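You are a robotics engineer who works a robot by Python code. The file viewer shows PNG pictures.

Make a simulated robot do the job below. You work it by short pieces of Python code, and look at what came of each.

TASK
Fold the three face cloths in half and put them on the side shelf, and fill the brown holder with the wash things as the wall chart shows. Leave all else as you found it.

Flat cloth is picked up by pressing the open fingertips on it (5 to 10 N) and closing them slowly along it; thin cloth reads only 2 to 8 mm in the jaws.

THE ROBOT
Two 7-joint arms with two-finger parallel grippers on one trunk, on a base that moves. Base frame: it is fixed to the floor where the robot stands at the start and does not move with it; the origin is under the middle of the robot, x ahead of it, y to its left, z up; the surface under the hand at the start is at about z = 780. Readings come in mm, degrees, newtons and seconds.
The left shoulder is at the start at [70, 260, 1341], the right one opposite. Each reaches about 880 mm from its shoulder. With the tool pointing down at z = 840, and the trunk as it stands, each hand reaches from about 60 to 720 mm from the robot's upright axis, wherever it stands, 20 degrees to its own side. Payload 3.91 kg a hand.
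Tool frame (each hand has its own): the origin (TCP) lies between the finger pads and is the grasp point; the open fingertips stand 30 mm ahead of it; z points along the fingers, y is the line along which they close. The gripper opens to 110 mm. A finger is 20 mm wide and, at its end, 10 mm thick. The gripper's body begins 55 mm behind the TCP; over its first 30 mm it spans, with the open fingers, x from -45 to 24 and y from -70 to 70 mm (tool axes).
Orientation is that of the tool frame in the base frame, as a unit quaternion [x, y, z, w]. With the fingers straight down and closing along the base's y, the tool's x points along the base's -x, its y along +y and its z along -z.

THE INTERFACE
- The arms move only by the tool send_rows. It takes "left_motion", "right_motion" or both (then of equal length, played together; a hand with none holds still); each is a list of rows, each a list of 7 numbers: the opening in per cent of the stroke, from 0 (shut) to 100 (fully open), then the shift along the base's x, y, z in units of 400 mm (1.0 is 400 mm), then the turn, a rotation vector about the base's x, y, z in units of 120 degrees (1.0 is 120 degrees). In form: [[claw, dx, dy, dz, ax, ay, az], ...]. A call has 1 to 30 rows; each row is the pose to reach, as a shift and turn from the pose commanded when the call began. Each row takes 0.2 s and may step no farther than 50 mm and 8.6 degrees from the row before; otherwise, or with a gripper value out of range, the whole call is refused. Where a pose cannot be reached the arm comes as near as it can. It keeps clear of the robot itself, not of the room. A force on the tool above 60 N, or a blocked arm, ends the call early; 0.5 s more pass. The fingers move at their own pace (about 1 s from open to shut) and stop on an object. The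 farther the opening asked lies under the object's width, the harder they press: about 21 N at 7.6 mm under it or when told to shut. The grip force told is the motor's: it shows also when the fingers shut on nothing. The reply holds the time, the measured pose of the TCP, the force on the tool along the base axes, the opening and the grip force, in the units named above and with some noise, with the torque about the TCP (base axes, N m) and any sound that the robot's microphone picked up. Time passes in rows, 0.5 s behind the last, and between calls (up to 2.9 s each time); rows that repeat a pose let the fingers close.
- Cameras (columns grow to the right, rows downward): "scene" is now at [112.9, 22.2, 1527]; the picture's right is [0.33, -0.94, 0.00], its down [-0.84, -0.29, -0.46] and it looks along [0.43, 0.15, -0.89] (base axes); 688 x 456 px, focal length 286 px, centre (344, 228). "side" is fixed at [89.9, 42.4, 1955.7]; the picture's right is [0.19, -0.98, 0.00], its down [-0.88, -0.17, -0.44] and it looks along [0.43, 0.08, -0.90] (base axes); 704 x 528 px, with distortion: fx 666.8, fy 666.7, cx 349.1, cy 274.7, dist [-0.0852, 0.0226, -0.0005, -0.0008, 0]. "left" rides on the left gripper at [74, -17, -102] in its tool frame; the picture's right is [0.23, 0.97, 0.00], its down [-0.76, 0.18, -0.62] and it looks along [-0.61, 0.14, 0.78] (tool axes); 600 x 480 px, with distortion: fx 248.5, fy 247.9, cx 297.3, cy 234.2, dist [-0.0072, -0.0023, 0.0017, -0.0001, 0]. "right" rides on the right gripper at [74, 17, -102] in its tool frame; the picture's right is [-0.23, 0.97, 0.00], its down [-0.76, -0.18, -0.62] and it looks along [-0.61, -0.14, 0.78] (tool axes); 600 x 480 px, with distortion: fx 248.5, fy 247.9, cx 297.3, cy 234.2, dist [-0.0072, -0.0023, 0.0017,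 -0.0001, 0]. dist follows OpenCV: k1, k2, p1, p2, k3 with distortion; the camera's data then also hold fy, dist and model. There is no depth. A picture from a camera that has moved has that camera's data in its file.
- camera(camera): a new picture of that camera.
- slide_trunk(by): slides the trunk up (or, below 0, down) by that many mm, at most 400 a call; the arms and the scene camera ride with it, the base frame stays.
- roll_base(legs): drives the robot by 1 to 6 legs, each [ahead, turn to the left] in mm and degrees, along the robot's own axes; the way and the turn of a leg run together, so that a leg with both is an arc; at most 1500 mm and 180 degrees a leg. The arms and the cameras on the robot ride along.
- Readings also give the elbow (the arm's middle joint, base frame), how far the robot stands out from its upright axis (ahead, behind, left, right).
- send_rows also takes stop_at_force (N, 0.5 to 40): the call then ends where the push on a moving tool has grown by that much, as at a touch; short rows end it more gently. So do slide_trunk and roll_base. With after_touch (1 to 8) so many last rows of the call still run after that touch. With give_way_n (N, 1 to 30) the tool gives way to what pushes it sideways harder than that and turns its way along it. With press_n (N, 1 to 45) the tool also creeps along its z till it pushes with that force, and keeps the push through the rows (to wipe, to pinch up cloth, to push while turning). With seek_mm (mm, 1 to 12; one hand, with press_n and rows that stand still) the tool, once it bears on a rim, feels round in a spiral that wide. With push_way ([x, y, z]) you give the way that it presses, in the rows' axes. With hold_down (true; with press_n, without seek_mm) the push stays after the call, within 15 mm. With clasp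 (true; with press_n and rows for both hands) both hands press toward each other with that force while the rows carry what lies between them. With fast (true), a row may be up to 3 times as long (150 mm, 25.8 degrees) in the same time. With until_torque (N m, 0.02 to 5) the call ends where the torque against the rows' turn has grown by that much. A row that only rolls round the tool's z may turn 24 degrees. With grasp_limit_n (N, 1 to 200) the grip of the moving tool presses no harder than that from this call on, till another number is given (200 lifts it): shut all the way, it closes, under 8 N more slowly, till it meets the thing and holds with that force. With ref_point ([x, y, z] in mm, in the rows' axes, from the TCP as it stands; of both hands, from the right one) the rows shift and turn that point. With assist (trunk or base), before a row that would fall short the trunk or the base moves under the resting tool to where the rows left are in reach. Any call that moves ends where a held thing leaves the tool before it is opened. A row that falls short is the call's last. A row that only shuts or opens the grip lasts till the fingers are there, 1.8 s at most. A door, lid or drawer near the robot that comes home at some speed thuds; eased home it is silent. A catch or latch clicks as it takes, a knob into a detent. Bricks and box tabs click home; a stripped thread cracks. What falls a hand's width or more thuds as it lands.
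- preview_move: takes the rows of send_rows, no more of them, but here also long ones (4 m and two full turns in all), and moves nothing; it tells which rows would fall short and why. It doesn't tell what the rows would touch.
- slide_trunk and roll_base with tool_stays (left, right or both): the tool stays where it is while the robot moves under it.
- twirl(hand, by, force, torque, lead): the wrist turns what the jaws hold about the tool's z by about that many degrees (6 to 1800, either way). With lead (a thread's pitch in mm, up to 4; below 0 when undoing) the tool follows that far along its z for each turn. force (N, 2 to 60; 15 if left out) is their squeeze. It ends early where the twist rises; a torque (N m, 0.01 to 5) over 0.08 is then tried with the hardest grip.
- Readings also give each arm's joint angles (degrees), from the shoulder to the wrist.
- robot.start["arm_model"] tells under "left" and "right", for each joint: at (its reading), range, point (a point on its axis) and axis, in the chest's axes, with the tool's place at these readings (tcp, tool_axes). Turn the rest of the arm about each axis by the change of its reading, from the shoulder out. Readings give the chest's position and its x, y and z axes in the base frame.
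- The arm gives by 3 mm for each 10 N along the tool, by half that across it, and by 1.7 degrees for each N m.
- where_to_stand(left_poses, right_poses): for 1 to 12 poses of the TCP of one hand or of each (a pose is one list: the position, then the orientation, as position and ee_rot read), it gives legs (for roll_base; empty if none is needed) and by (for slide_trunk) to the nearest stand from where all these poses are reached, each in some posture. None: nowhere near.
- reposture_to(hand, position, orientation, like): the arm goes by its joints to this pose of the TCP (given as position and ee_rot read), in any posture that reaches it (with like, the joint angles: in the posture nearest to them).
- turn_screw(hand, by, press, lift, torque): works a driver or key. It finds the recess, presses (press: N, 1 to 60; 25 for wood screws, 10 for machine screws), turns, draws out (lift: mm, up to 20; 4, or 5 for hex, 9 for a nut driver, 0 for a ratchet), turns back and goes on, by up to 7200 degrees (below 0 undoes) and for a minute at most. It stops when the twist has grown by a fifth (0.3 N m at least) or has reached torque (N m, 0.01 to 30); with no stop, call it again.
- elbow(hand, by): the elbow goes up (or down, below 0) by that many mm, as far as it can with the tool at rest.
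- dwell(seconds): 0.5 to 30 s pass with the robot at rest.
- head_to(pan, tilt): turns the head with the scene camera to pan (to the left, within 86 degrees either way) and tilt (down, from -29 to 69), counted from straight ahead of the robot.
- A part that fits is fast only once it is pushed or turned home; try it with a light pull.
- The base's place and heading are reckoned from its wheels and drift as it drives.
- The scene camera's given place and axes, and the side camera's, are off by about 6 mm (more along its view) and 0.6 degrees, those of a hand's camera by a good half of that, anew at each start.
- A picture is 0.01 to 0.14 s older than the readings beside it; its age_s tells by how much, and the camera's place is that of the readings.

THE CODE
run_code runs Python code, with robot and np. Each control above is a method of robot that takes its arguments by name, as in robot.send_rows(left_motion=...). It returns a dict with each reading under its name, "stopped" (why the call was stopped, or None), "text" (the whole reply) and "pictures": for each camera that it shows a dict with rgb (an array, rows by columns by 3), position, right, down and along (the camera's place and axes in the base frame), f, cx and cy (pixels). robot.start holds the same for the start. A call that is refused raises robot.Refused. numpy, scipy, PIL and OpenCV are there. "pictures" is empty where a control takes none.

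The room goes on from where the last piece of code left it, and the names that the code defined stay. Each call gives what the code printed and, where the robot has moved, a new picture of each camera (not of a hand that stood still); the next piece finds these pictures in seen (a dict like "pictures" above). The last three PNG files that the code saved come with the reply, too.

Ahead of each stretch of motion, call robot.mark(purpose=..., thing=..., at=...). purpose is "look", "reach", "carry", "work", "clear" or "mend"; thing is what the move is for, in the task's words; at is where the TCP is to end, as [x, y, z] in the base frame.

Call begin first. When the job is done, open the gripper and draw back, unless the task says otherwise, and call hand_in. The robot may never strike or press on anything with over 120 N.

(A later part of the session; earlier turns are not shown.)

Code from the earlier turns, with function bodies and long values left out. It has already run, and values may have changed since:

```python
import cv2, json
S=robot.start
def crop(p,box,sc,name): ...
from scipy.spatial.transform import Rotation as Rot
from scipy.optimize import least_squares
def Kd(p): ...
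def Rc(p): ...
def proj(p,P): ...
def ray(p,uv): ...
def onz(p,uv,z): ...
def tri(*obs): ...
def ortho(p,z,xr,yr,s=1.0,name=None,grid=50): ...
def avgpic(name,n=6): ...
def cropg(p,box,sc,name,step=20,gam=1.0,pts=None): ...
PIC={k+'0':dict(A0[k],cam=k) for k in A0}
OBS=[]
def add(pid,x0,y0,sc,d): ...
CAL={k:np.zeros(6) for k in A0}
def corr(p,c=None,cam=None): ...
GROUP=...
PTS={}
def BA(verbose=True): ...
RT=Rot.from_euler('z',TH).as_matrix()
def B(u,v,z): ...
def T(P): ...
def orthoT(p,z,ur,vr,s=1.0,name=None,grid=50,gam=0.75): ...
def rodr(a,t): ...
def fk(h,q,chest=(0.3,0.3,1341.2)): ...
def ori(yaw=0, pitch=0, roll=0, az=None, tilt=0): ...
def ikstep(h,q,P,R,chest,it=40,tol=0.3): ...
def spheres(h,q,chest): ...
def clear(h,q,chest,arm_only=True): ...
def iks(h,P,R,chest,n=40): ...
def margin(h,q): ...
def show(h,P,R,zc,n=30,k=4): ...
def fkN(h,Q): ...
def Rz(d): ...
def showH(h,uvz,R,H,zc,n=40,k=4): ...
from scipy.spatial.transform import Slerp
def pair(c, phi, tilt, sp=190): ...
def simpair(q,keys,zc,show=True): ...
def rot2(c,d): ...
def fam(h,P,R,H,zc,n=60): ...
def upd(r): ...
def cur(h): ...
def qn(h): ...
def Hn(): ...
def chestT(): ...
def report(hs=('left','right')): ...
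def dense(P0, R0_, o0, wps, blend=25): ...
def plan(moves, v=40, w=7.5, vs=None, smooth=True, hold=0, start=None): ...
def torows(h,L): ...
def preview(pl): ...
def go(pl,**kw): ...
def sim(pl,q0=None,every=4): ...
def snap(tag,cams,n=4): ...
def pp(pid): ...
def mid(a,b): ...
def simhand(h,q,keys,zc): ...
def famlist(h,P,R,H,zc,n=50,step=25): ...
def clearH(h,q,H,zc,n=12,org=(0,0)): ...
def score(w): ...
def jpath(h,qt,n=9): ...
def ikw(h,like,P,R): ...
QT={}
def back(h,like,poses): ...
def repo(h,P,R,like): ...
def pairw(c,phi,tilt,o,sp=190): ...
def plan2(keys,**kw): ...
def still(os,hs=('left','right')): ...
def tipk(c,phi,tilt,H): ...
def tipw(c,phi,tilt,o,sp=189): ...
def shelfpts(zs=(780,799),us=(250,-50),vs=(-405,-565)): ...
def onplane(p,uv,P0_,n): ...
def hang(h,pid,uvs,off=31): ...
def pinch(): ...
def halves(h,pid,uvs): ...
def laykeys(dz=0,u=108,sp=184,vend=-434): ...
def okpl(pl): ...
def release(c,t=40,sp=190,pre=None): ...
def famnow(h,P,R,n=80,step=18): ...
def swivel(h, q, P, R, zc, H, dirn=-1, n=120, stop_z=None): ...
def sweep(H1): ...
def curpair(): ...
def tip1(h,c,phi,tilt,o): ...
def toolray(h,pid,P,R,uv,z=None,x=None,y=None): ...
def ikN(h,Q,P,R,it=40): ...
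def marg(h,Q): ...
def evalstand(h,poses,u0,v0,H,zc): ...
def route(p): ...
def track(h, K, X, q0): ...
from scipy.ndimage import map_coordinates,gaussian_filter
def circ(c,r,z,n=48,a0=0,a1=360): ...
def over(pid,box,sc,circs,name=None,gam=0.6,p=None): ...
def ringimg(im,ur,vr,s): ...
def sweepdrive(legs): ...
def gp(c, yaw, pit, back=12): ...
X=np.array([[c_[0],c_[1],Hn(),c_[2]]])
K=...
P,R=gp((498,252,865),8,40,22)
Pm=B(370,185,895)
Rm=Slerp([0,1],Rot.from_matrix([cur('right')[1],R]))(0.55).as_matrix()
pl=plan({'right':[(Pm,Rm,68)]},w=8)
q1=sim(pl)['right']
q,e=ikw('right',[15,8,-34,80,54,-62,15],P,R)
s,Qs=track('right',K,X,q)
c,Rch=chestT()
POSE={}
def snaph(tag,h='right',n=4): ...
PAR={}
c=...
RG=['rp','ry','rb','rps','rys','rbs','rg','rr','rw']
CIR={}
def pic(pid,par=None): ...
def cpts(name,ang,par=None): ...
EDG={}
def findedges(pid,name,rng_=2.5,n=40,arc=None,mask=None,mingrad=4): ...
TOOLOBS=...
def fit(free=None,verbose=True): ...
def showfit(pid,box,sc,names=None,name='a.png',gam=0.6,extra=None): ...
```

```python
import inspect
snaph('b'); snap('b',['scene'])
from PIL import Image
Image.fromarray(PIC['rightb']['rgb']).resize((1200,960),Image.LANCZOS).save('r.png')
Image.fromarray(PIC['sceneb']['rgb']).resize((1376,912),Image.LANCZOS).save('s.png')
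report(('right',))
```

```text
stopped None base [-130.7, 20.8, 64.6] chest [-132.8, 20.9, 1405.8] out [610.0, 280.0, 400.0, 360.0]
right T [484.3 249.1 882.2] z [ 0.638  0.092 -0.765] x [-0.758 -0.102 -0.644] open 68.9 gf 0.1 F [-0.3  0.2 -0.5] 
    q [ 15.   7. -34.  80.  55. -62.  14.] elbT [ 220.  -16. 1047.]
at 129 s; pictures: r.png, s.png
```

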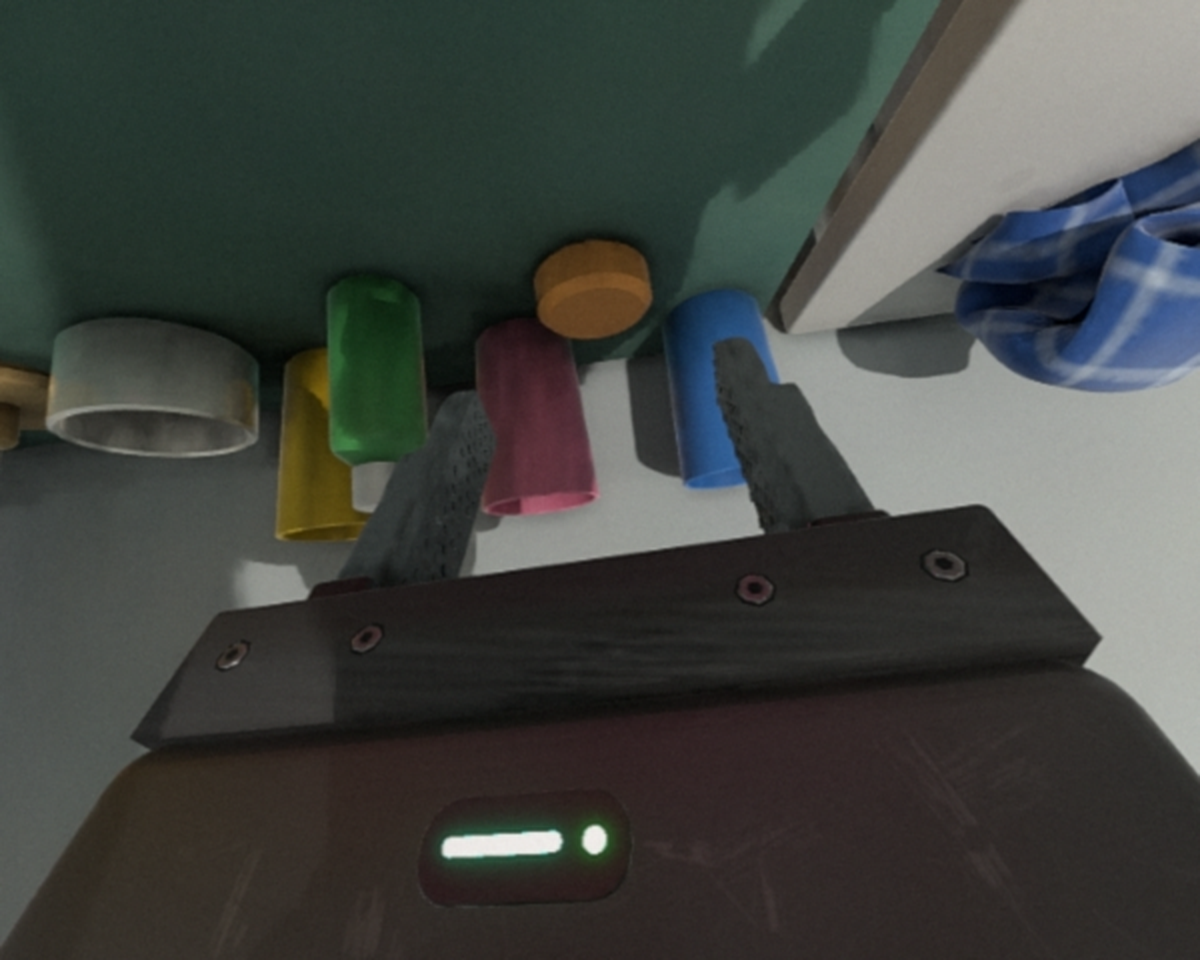

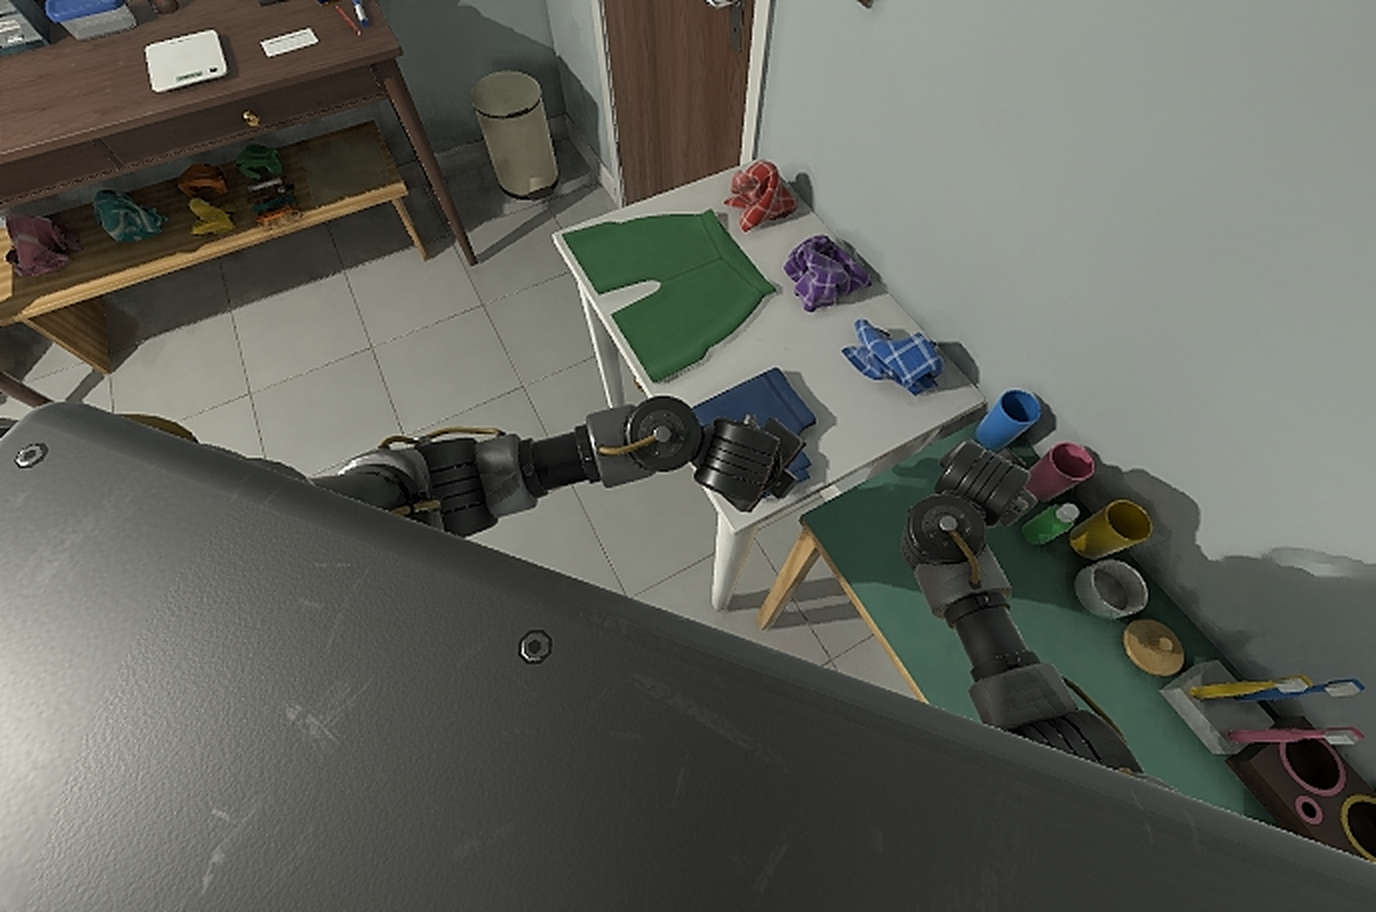

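```python
circs=[((557.8,257),25.5,796),((557.8,257),25.5,785),((557.8,257),22,800),((571,50.5),37.5,820),((571,50.5),37.5,781),((553.5,162.6),18,783),((553.5,162.6),11,870),((609.7,218),29,875),((609,319.5),29,875),((610.6,113.7),29,875),((609.7,218),25,781)]
over('rightb',(0,100,400,290),4,circs,'a.png')
over('rightb',(255,105,340,185),12,circs[:3],'b.png')
print(PIC.keys())
snap('b',['side'])
Image.fromarray(PIC['sideb']['rgb']).resize((1408,1056),Image.LANCZOS).save('s.png')
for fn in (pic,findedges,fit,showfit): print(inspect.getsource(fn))
print(PAR,CIR,CAL)
```

```text
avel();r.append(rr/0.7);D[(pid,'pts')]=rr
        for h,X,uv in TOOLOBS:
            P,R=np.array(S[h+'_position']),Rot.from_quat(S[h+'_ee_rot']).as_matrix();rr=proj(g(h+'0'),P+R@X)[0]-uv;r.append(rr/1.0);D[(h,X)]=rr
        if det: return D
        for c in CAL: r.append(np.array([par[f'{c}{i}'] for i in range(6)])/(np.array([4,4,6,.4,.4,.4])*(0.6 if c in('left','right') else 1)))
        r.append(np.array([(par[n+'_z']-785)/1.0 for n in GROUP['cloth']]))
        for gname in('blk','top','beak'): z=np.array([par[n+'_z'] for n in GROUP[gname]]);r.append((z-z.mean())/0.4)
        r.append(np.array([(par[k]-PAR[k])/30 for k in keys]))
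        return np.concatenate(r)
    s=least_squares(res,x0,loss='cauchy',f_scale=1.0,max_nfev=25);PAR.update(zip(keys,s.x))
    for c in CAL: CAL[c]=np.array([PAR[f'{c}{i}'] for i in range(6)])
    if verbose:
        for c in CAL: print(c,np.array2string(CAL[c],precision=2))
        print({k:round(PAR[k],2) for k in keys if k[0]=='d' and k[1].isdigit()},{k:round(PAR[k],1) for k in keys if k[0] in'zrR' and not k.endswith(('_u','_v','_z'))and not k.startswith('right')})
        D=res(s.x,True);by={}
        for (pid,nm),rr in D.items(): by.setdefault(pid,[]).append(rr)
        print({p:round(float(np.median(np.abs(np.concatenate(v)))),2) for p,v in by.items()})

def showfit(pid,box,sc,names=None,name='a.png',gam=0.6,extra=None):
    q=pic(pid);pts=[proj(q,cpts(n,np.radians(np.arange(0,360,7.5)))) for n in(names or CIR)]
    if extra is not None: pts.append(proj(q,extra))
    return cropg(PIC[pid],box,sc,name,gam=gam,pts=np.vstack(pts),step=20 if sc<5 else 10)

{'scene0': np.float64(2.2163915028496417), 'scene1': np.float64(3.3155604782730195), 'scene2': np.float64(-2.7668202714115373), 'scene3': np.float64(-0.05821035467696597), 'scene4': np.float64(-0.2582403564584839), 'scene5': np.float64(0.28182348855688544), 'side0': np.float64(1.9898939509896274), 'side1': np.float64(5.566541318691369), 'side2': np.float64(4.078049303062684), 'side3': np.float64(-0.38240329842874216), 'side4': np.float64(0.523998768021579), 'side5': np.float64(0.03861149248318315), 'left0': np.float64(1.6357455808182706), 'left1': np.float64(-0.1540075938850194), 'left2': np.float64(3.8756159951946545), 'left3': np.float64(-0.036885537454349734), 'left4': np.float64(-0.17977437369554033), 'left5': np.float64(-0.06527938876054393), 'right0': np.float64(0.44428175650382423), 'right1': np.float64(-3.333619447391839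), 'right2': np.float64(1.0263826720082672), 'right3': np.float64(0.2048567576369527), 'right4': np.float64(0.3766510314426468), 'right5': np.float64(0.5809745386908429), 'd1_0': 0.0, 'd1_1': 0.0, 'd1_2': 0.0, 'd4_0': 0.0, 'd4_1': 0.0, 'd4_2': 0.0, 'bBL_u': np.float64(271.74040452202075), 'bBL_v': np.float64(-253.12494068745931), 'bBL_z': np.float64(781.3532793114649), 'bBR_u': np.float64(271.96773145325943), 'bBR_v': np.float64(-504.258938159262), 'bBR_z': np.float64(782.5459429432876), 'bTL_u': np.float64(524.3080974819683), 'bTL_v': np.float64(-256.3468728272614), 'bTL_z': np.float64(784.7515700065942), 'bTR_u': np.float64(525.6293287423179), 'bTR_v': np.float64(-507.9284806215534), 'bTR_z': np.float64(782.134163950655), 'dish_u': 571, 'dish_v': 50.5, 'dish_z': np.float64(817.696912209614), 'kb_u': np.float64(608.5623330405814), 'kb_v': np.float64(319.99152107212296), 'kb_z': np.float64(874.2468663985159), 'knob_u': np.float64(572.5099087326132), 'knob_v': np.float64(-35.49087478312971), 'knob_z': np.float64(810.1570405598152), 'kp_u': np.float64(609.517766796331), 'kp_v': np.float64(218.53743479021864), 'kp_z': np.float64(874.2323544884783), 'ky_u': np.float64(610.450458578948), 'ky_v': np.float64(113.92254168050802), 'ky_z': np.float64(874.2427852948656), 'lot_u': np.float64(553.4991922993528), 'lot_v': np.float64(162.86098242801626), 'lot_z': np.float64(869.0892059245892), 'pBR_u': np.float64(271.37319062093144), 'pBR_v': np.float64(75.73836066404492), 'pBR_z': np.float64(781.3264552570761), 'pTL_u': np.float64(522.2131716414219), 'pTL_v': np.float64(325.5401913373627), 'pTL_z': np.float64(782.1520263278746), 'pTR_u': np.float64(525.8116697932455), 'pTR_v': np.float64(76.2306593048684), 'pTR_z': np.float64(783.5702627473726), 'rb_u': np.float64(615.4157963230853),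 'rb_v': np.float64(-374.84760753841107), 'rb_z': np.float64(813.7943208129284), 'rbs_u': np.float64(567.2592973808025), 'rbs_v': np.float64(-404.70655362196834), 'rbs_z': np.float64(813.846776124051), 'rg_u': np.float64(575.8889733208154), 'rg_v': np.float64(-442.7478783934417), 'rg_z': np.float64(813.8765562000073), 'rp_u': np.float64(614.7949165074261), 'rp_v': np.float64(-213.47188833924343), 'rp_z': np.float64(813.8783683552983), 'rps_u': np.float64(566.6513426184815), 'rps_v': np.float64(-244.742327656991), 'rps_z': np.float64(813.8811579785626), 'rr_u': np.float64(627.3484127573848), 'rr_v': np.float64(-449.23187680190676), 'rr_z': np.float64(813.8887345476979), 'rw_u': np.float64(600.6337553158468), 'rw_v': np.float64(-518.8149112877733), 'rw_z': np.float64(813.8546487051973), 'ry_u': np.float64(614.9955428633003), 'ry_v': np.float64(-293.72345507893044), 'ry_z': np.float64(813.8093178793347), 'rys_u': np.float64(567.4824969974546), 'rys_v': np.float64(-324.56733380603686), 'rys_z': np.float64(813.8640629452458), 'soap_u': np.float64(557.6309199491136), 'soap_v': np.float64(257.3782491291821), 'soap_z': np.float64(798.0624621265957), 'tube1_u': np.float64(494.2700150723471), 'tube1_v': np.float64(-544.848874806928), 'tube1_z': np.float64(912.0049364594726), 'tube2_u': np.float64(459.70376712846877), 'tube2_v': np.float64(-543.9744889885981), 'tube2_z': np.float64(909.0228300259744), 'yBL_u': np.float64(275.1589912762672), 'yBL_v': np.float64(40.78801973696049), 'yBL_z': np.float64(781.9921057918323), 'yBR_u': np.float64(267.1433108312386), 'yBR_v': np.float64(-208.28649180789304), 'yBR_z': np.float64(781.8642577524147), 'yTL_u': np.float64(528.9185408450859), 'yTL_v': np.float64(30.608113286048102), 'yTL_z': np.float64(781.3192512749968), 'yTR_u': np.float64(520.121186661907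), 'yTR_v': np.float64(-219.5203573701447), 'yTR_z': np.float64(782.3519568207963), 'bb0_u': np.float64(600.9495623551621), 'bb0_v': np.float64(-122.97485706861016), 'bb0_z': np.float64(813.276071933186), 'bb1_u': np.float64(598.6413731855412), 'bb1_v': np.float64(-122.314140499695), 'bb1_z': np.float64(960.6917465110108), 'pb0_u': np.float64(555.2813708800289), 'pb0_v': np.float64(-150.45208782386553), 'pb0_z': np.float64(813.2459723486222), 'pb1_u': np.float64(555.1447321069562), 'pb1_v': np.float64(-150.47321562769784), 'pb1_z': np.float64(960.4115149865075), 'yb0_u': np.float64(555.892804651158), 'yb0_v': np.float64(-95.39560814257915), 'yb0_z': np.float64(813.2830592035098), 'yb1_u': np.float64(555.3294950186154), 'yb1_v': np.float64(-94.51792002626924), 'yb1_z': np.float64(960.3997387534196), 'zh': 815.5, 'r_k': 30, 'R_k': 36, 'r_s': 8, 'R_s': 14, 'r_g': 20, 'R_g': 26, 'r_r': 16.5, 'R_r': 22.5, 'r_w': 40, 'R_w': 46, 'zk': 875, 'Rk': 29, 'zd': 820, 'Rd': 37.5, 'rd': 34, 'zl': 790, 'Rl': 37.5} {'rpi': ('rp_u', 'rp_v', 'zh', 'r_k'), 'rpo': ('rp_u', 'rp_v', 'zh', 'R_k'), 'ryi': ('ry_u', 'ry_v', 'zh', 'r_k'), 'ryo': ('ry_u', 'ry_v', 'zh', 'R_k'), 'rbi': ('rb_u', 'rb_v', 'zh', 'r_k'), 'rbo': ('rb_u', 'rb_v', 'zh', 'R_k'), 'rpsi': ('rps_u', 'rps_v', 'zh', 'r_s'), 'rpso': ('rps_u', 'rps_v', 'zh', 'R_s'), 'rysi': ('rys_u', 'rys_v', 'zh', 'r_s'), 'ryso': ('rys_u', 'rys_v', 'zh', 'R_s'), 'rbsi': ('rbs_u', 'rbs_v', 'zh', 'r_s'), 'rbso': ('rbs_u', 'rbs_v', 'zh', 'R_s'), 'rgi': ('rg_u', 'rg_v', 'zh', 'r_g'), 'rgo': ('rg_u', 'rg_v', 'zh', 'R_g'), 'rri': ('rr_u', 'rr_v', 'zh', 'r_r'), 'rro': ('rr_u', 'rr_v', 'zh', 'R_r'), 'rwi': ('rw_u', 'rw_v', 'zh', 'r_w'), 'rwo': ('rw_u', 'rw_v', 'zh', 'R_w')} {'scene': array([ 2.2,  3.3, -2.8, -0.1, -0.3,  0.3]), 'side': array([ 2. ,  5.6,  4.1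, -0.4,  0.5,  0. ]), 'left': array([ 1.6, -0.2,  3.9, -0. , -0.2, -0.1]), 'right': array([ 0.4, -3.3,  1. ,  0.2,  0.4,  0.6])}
at 129 s; pictures: a.png, b.png, s.png
```

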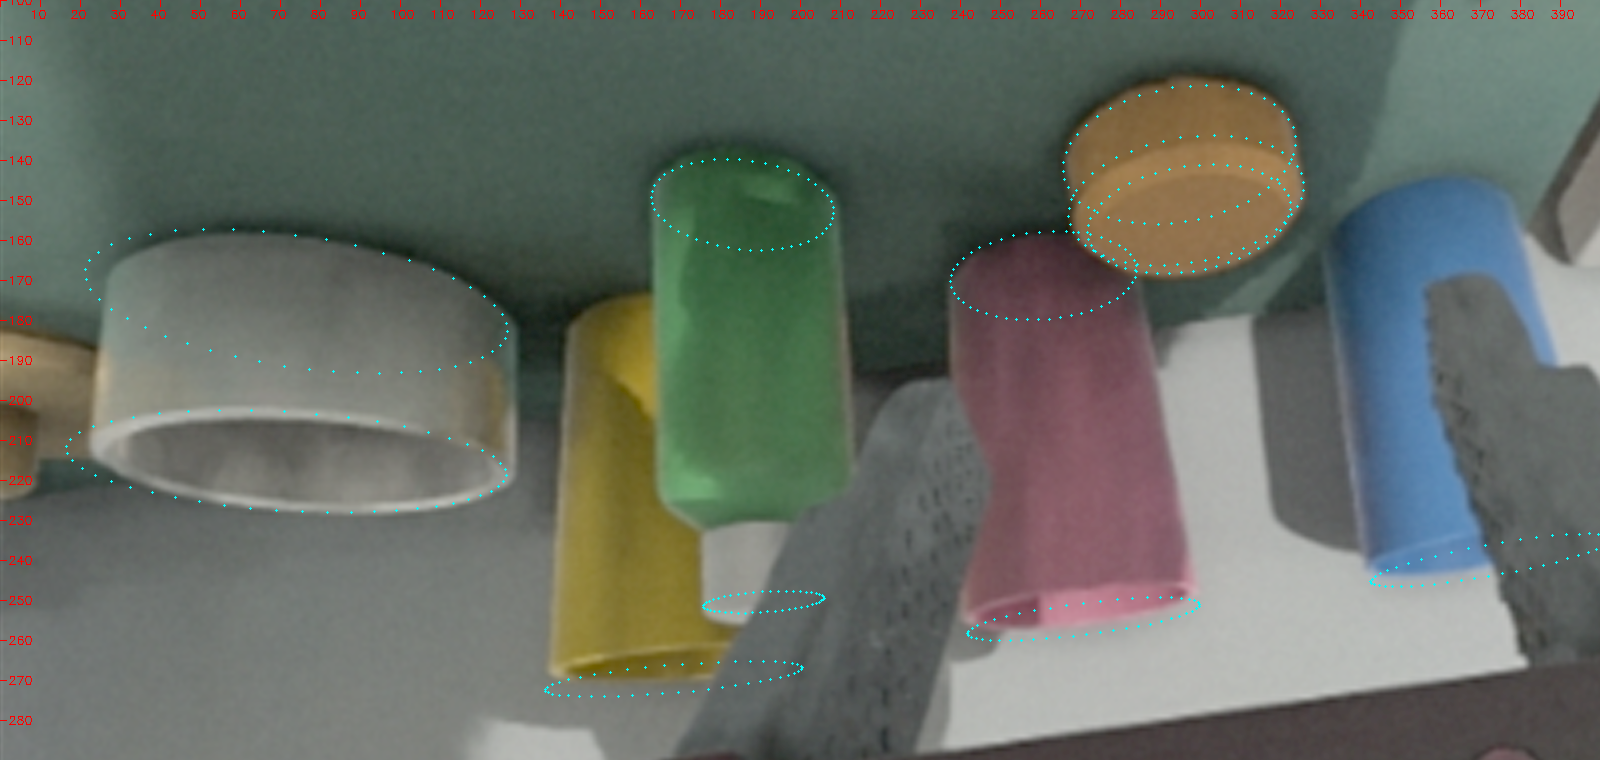

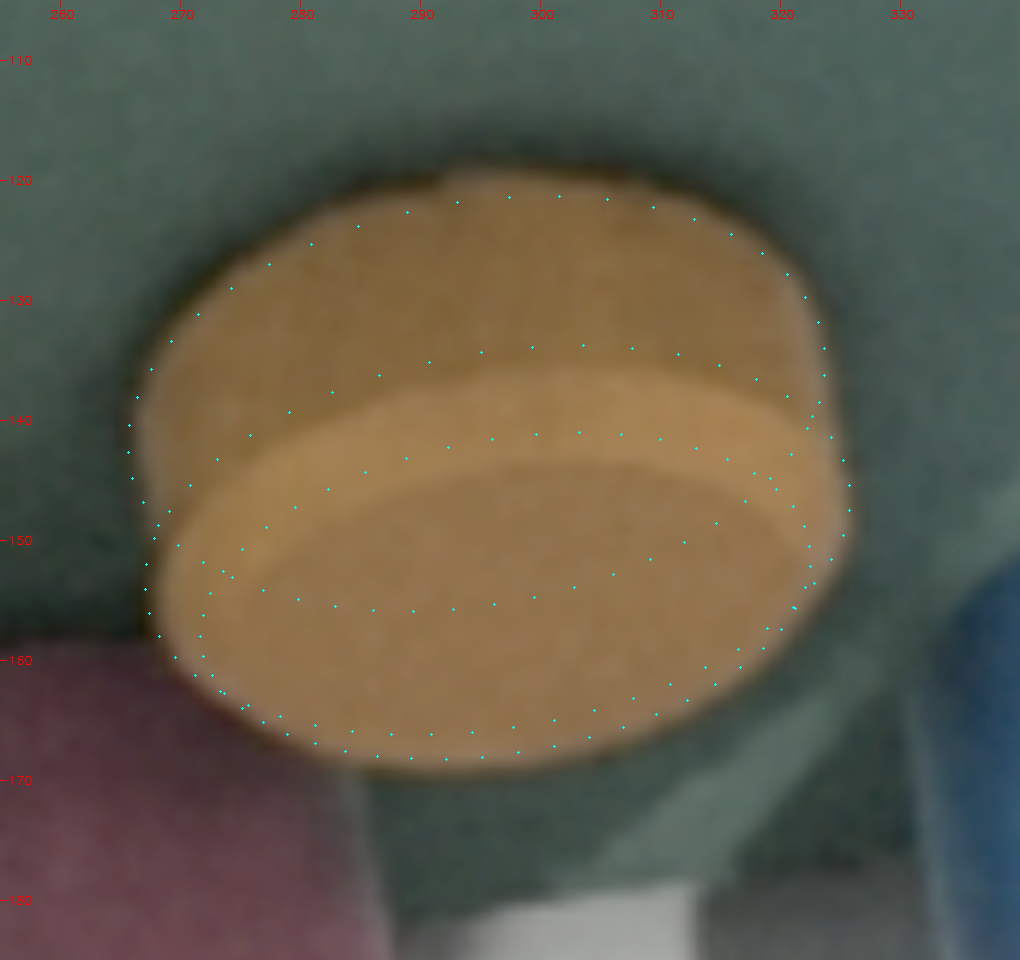

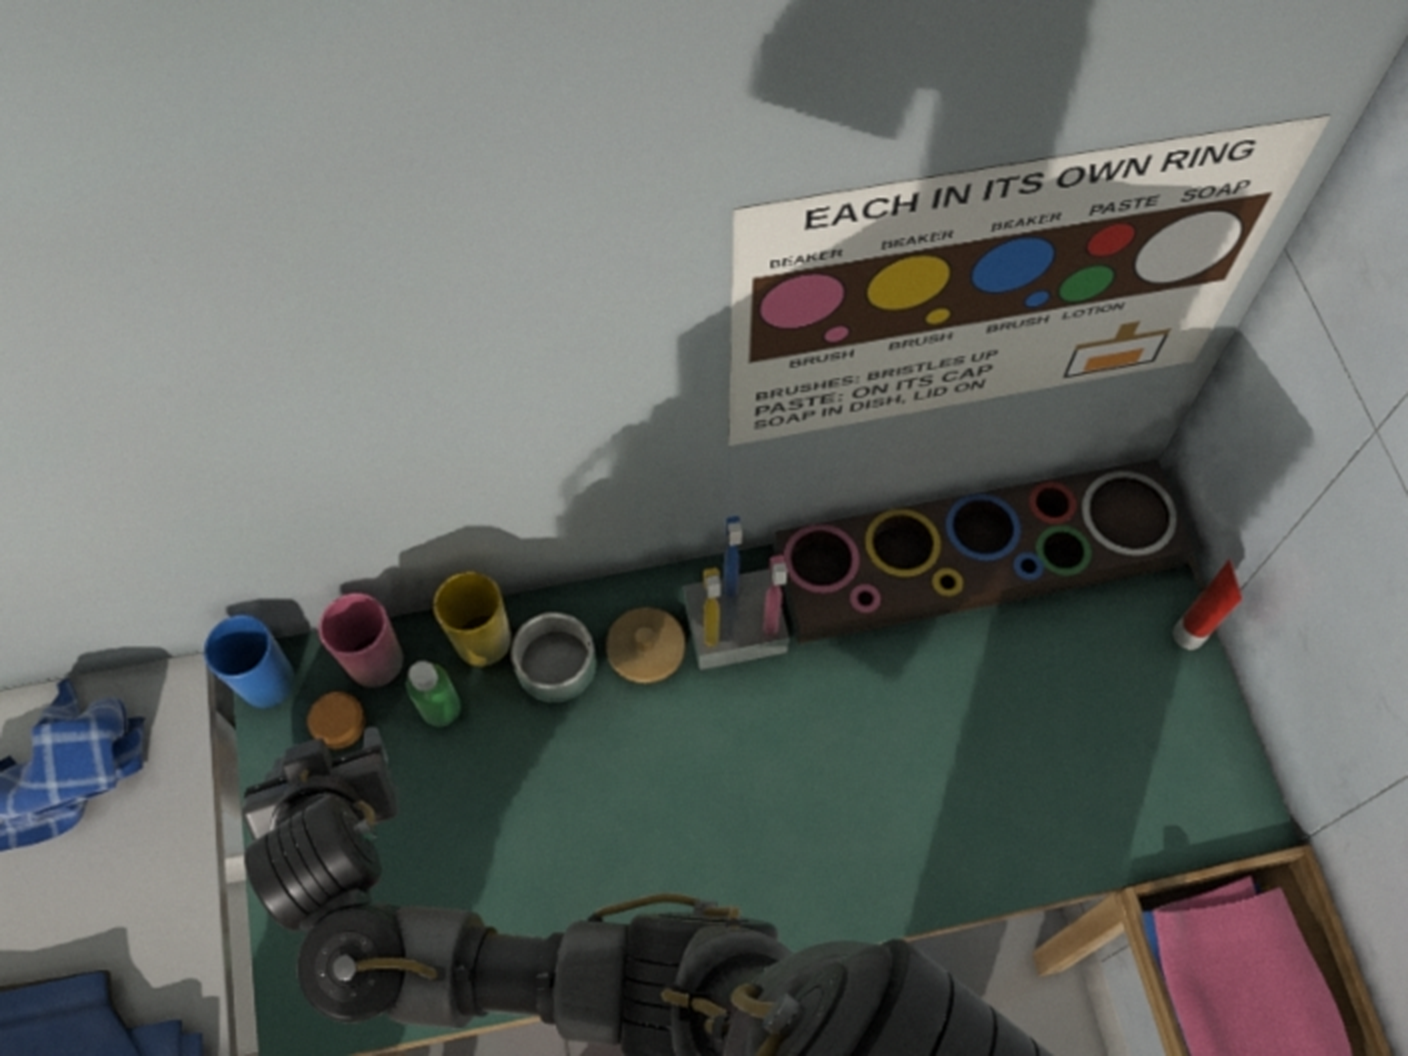

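```python
PIC['sceneb']['stand']=1;PIC['sideb']['stand']=0
print({k:v.get('stand') for k,v in PIC.items()})
CAL0={k:v.copy() for k,v in CAL.items()};PAR0=dict(PAR)
RN=[k for k in CIR if k[0]=='r']
ims=[]
for pid in ['sideb','right0','right2','right3','left3','left1','scene1','scene4','left6','sceneb']:
    q=pic(pid);uv=proj(q,np.vstack([cpts(n,np.arange(0,6.28,.5)) for n in RN]))
    Hh,Ww=PIC[pid]['rgb'].shape[:2]
    ok=(uv[:,0]>0)&(uv[:,0]<Ww)&(uv[:,1]>0)&(uv[:,1]<Hh)
    if ok.sum()<5: print(pid,'none');continue
    x0,y0=(uv[ok].min(0)-8).astype(int);x1,y1=(uv[ok].max(0)+8).astype(int)
    sc=min(780/(x1-x0),380/(y1-y0))
    c=showfit(pid,(x0,y0,x1,y1),sc,RN,None);o=np.zeros((390,790,3),np.uint8);o[:c.shape[0],:c.shape[1]]=c;cv2.putText(o,pid,(600,380),0,0.8,(255,255,0),2);ims.append(o)
while len(ims)%2: ims.append(np.zeros_like(ims[0]))
G=[np.hstack(ims[i:i+2]) for i in range(0,len(ims),2)]
Image.fromarray(np.vstack(G[:3])).save('a.png');Image.fromarray(np.vstack(G[3:])).save('b.png')
```

```text
{'scene0': 0, 'side0': 0, 'left0': 0, 'right0': 0, 'right1': 0, 'left1': 0, 'scene1': 0, 'side1': 0, 'right2': 0, 'left2': 0, 'scene2': 0, 'side2': 0, 'rightt': None, 'leftt': None, 'sidet': 0, 'right3': 0, 'left3': 0, 'right4': 4, 'left4': 4, 'scene4': 4, 'right5': None, 'left5': None, 'scene5': None, 'right6': 4, 'left6': 4, 'scene7': None, 'left7': None, 'right7': None, 'scene8': None, 'right8': None, 'left8': None, 'side8': 0, 'side5': 0, 'scenet': None, 'righta': 1, 'scenea': 1, 'rightb': 1, 'sceneb': 1, 'sideb': 0}
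at 129 s; pictures: a.png, b.png
```

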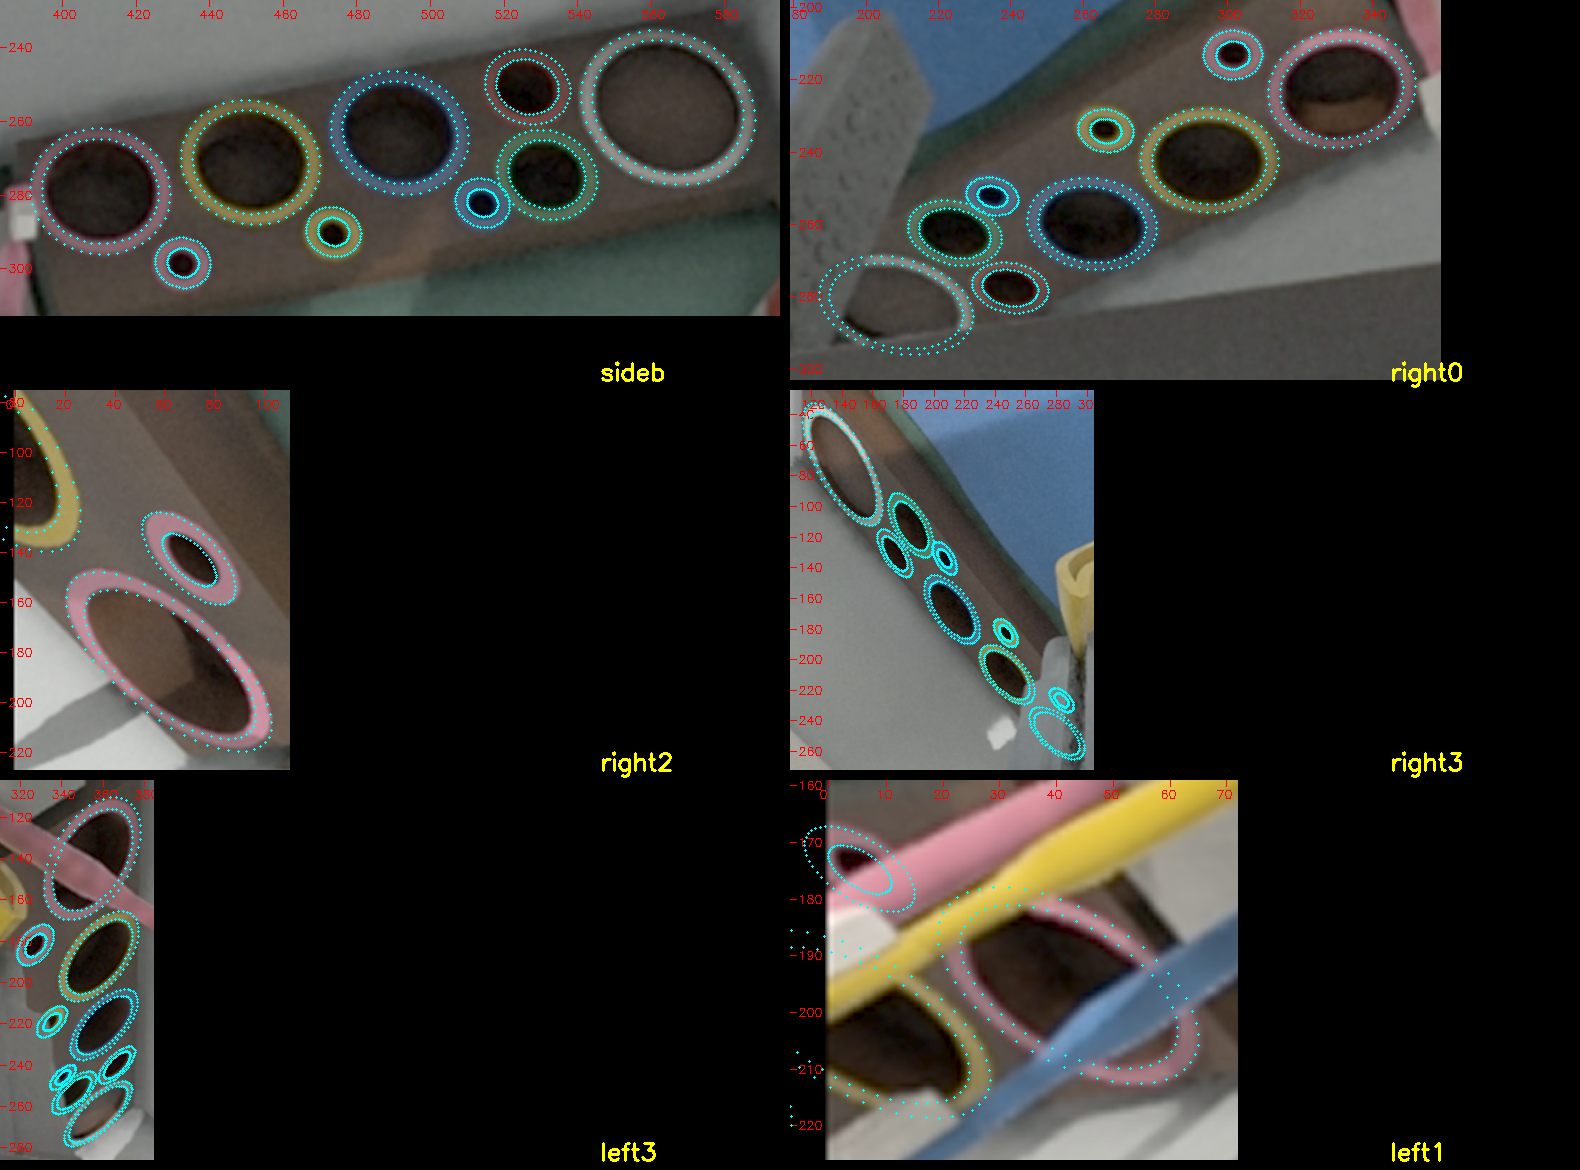

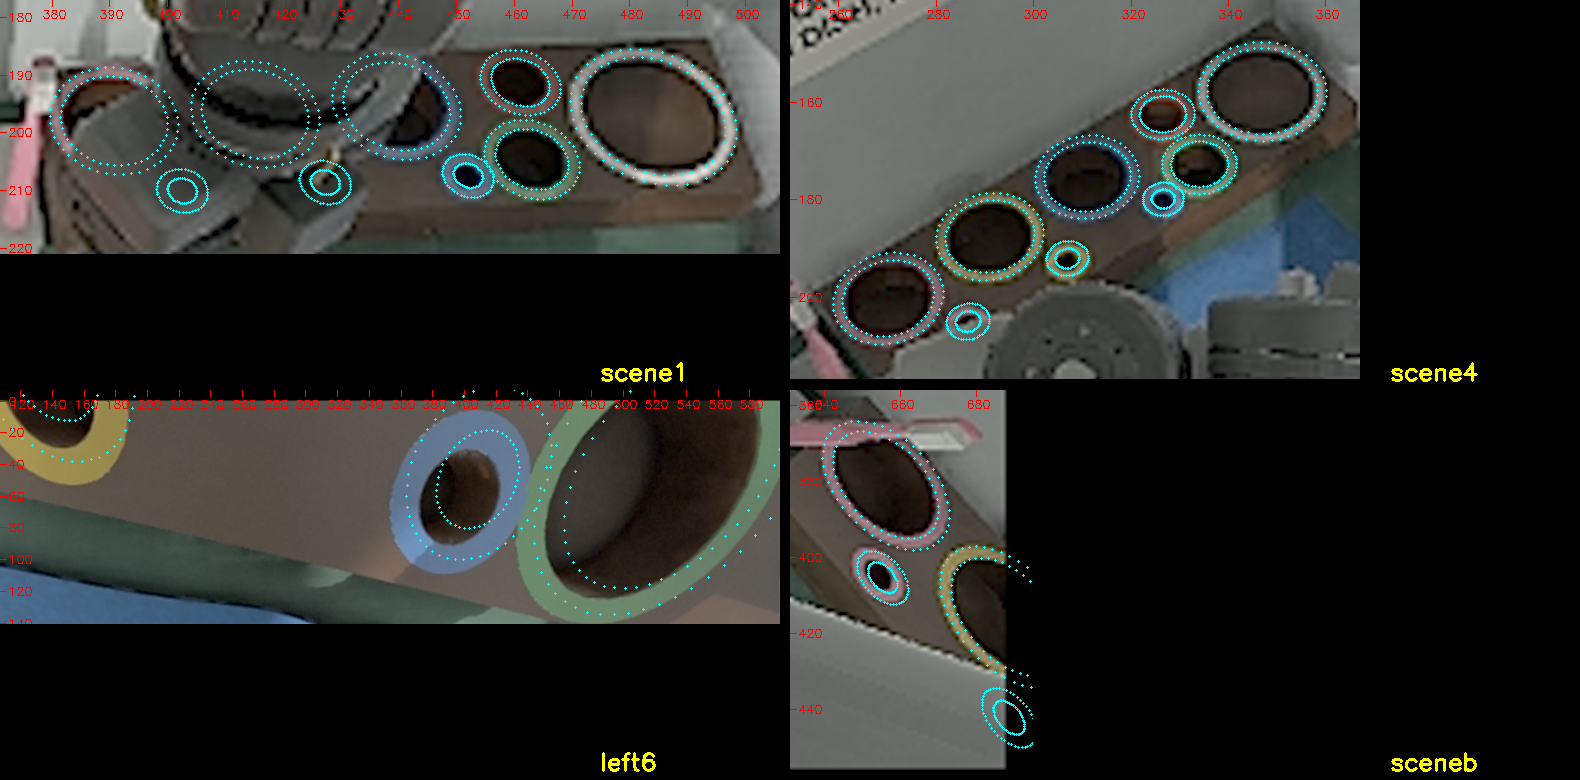

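```python
EDG.clear()
use={'sideb':RN,'right0':[n for n in RN if n[:2]!='rw'],'right2':['rpi','rpo','rpsi','rpso'],'right3':[n for n in RN if n[:2]!='rp'],'left3':[n for n in RN if n not in('rpi','rpo','rwi','rwo')],
     'scene1':['rwi','rwo','rri','rro','rgi','rgo','rbsi','rbso'],'scene4':RN,'sceneb':['rpi','rpo','rpsi','rpso']}
# dish, lid, beakers
PAR.update(Rd=36.5,rd=33.5,zk=872,Rk=29,rk=27,lid_u=572.5,lid_v=-35.5,zt=781.,zs=797.5,Rs=25.3,dish_v=51.5)
CIR.update(do=('dish_u','dish_v','zd','Rd'),di=('dish_u','dish_v','zd','rd'),db=('dish_u','dish_v','zt','Rd'),lo=('lid_u','lid_v','zl','Rl'),
   kbo=('kb_u','kb_v','zk','Rk'),kpo=('kp_u','kp_v','zk','Rk'),kyo=('ky_u','ky_v','zk','Rk'),so=('soap_u','soap_v','zs','Rs'))
for it in range(2):
    for pid,ns in use.items():
        for n in ns: findedges(pid,n,rng_=1.5 if pid[:2] in('si','sc') else 2,n=24)
    if it==0: PAR['d4_0']=0
    fit()
print({k:np.round([PAR[k+'_u'],PAR[k+'_v']],1) for k in GROUP['ring']})
ims=[]
for pid,box in [('sideb',(95,275,355,385)),('sceneb',(480,185,610,345)),('rightb',(0,105,400,285))]:
    sc=min(1500/(box[2]-box[0]),900/(box[3]-box[1]))
    showfit(pid,box,sc,['do','di','db','lo','kbo','kpo','kyo','so'],pid+'.png')
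```

```text
scene [ 3.53  1.   -4.59  0.07 -0.15  0.32]
side [ 1.15  0.77  3.07 -0.18  0.51  0.15]
left [ 1.48 -0.48  2.94 -0.01 -0.38  0.03]
right [ 0.62 -1.22  0.19 -0.02  0.28  0.74]
{'d1_0': np.float64(-0.15), 'd1_1': np.float64(-7.02), 'd1_2': np.float64(0.56), 'd4_0': np.float64(0.68), 'd4_1': np.float64(0.72), 'd4_2': np.float64(-0.1)} {'R_g': np.float64(26.2), 'R_k': np.float64(35.7), 'R_r': np.float64(22.6), 'R_s': np.float64(14.1), 'R_w': np.float64(45.9), 'r_g': np.float64(19.5), 'r_k': np.float64(29.0), 'r_r': np.float64(15.9), 'r_s': np.float64(7.5), 'r_w': np.float64(39.2), 'zh': np.float64(816.0)}
{'sideb': 0.09, 'right0': 0.1, 'right2': 0.21, 'right3': 0.11, 'left3': 0.17, 'scene1': 0.12, 'scene4': 0.17, 'sceneb': 0.11, 'scene0': 0.17, 'left0': 0.1, 'side0': 0.19, 'right1': 0.31, 'left1': 0.12, 'left2': 0.24, 'side2': 0.29, 'left': 1.29}
scene [ 3.2   1.02 -4.57  0.06 -0.17  0.33]
side [ 1.26  0.55  2.96 -0.17  0.52  0.15]
left [ 1.29 -0.55  2.83  0.01 -0.41  0.02]
right [ 0.59 -1.2   0.13 -0.02  0.27  0.75]
{'d1_0': np.float64(-0.44), 'd1_1': np.float64(-6.97), 'd1_2': np.float64(0.55), 'd4_0': np.float64(1.11), 'd4_1': np.float64(0.66), 'd4_2': np.float64(-0.11)} {'R_g': np.float64(26.2), 'R_k': np.float64(35.7), 'R_r': np.float64(22.8), 'R_s': np.float64(14.2), 'R_w': np.float64(45.9), 'r_g': np.float64(19.5), 'r_k': np.float64(29.1), 'r_r': np.float64(15.9), 'r_s': np.float64(7.5), 'r_w': np.float64(39.2), 'zh': np.float64(816.0)}
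{'sideb': 0.09, 'right0': 0.11, 'right2': 0.19, 'right3': 0.09, 'left3': 0.16, 'scene1': 0.13, 'scene4': 0.12, 'sceneb': 0.13, 'scene0': 0.19, 'left0': 0.1, 'side0': 0.19, 'right1': 0.32, 'left1': 0.12, 'left2': 0.25, 'side2': 0.28, 'left': 1.28}
{'rps': array([ 566.5, -243.4]), 'rys': array([ 566.8, -323.6]), 'rbs': array([ 567.1, -403.9]), 'rg': array([ 576.3, -442. ]), 'rr': array([ 627.7, -447.9]), 'rb': array([ 616.1, -373.7]), 'ry': array([ 615.6, -293.4]), 'rp': array([ 615.3, -213.2]), 'rw': array([ 601.7, -518. ])}
at 129 s; pictures: sideb.png, sceneb.png, rightb.png
```

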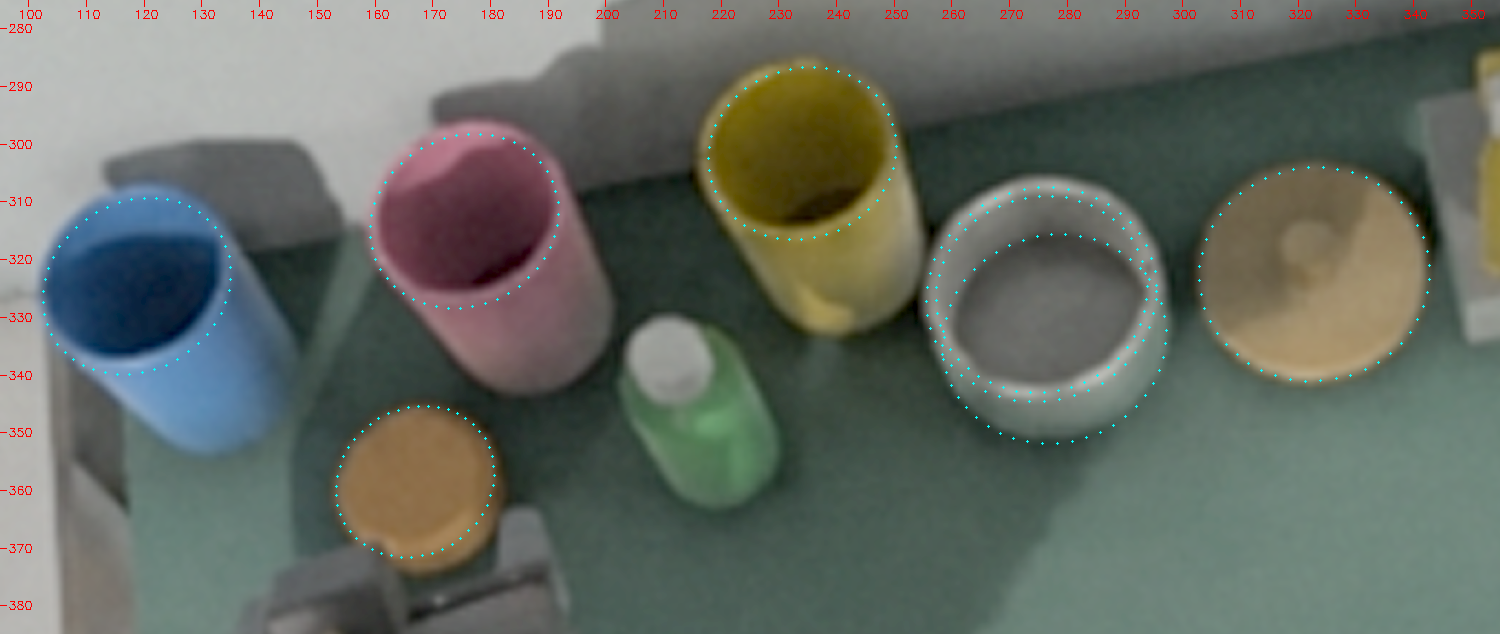

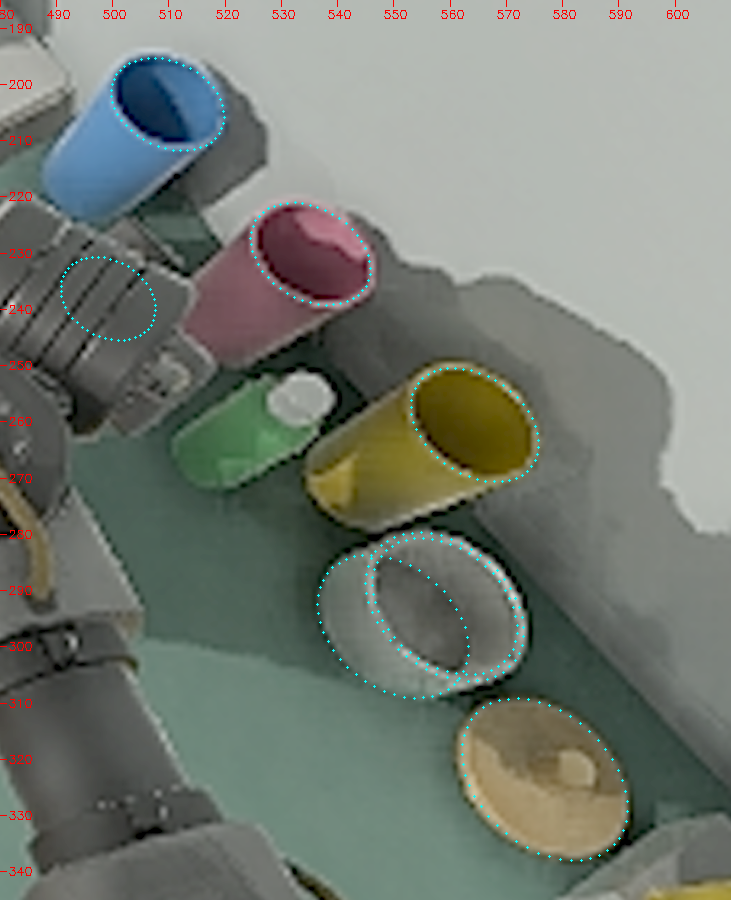

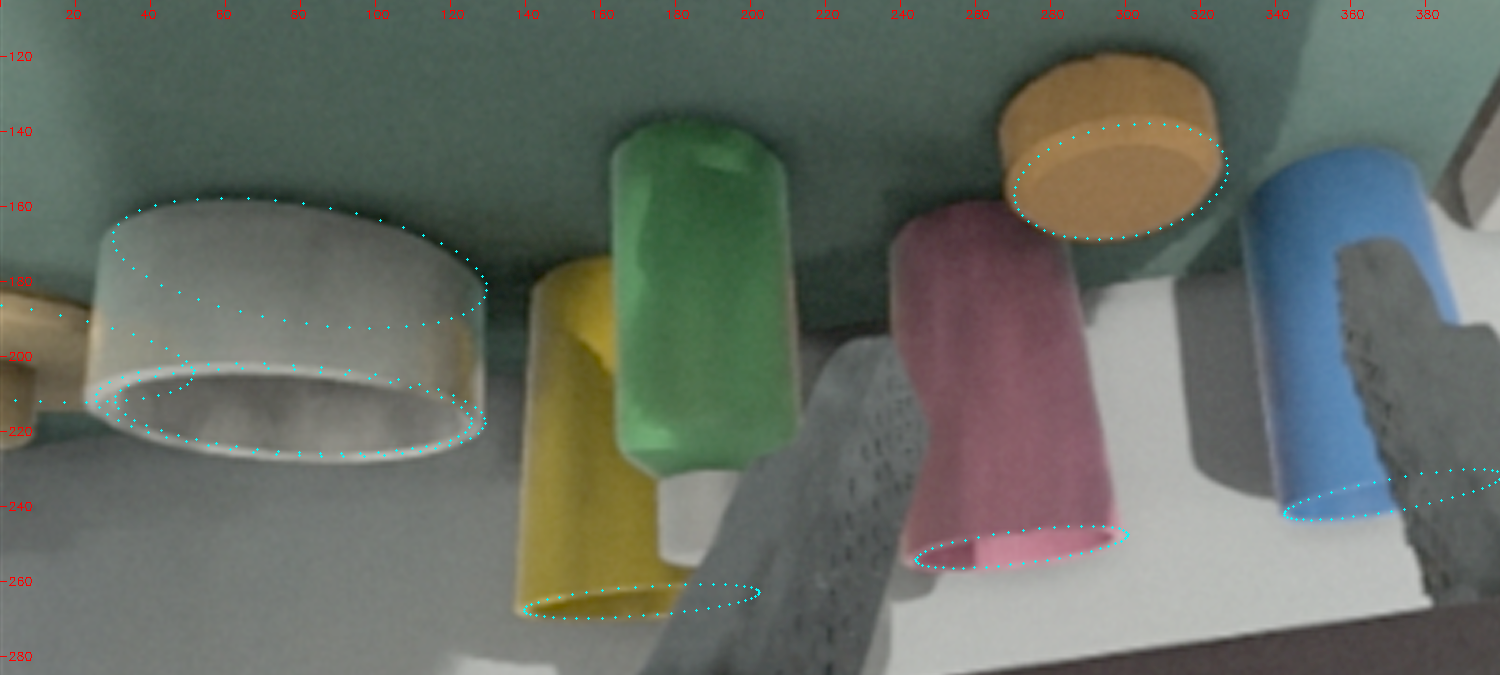

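```python
PAR.update(d1_0=0,d1_1=0,d1_2=0)
for pid in('side0','scene0','side2'):
    pass
def addobj(rg=2.5):
    for pid in ('sideb','sceneb'):
        for n in('kbo','kpo','kyo'): findedges(pid,n,rng_=rg*0.8,n=20,arc=(-80,80))
        findedges(pid,'do',rng_=rg*0.8,n=20,arc=(-80,80));findedges(pid,'db',rng_=rg*0.8,n=16,arc=(120,240))
        findedges(pid,'lo',rng_=rg*0.6,n=20,arc=(-90,90))
    findedges('sideb','so',rng_=rg*0.6,n=16,arc=(-70,90))
    findedges('rightb','do',rng_=rg,n=30,arc=(-90,110));findedges('rightb','db',rng_=rg,n=20,arc=(130,270))
    findedges('rightb','kpo',rng_=rg,n=20,arc=(-80,90));findedges('rightb','so',rng_=rg,n=30,arc=(-100,100))
    findedges('rightb','kyo',rng_=rg,n=10,arc=(-70,0))
for it in range(3):
    addobj(2.5 if it<2 else 1.5)
    for pid,ns in use.items():
        for n in ns: findedges(pid,n,rng_=1.5 if pid[:2] in('si','sc') else 2,n=24)
    fit(verbose=it==2)
print({k:np.round([PAR[k+'_u'],PAR[k+'_v']],1) for k in GROUP['ring']+['kb','kp','ky','dish','lid','knob','soap','lot','yb0','pb0','bb0','yb1','pb1','bb1']})
for pid,box in [('sideb',(95,275,355,385)),('sceneb',(480,185,610,345)),('rightb',(0,105,400,285))]:
    sc=min(1500/(box[2]-box[0]),900/(box[3]-box[1]))
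    showfit(pid,box,sc,['do','db','lo','kbo','kpo','kyo','so'],pid+'.png')
```

```text
scene [ 1.44  1.61 -4.85  0.02 -0.27  0.22]
side [ 1.33  1.08  1.86 -0.19  0.52  0.11]
left [ 1.6  -0.7   2.45  0.07 -0.32  0.  ]
right [ 1.32 -0.76  0.23 -0.09  0.38  0.7 ]
{'d1_0': np.float64(0.51), 'd1_1': np.float64(-3.32), 'd1_2': np.float64(0.38), 'd4_0': np.float64(0.52), 'd4_1': np.float64(0.27), 'd4_2': np.float64(-0.07)} {'R_g': np.float64(26.2), 'R_k': np.float64(35.8), 'R_r': np.float64(22.9), 'R_s': np.float64(14.2), 'R_w': np.float64(45.9), 'Rd': np.float64(36.9), 'Rk': np.float64(29.1), 'Rl': np.float64(36.7), 'Rs': np.float64(24.3), 'r_g': np.float64(19.5), 'r_k': np.float64(29.1), 'r_r': np.float64(15.9), 'r_s': np.float64(7.5), 'r_w': np.float64(39.2), 'zd': np.float64(821.1), 'zh': np.float64(816.1), 'zk': np.float64(872.1), 'zl': np.float64(792.2), 'zs': np.float64(799.7), 'zt': np.float64(781.9)}
{'sideb': 0.1, 'right0': 0.1, 'right2': 0.18, 'right3': 0.09, 'left3': 0.15, 'scene1': 0.12, 'scene4': 0.1, 'sceneb': 0.15, 'rightb': 0.31, 'scene0': 0.21, 'left0': 0.13, 'side0': 0.18, 'right1': 0.31, 'left1': 0.13, 'left2': 0.14, 'side2': 0.29, 'left': 1.43}
{'rps': array([ 566.2, -243.4]), 'rys': array([ 566.4, -323.6]), 'rbs': array([ 566.7, -403.9]), 'rg': array([ 575.8, -442. ]), 'rr': array([ 627.2, -448. ]), 'rb': array([ 615.7, -373.7]), 'ry': array([ 615.3, -293.4]), 'rp': array([ 615.1, -213.3]), 'rw': array([ 601.2, -518.2]), 'kb': array([612. , 321.7]), 'kp': array([612.5, 217.6]), 'ky': array([612.2, 117.5]), 'dish': array([573.4,  51.3]), 'lid': array([573.7, -34.8]), 'knob': array([572.7, -34.7]), 'soap': array([556.8, 258.1]), 'lot': array([553. , 163.7]), 'yb0': array([556.5, -93.9]), 'pb0': array([ 555.7, -149.8]), 'bb0': array([ 601.4, -122.2]), 'yb1':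 array([556.2, -93.7]), 'pb1': array([ 556.3, -150.3]), 'bb1': array([ 600. , -121.7])}
at 129 s; pictures: sideb.png, sceneb.png, rightb.png
```

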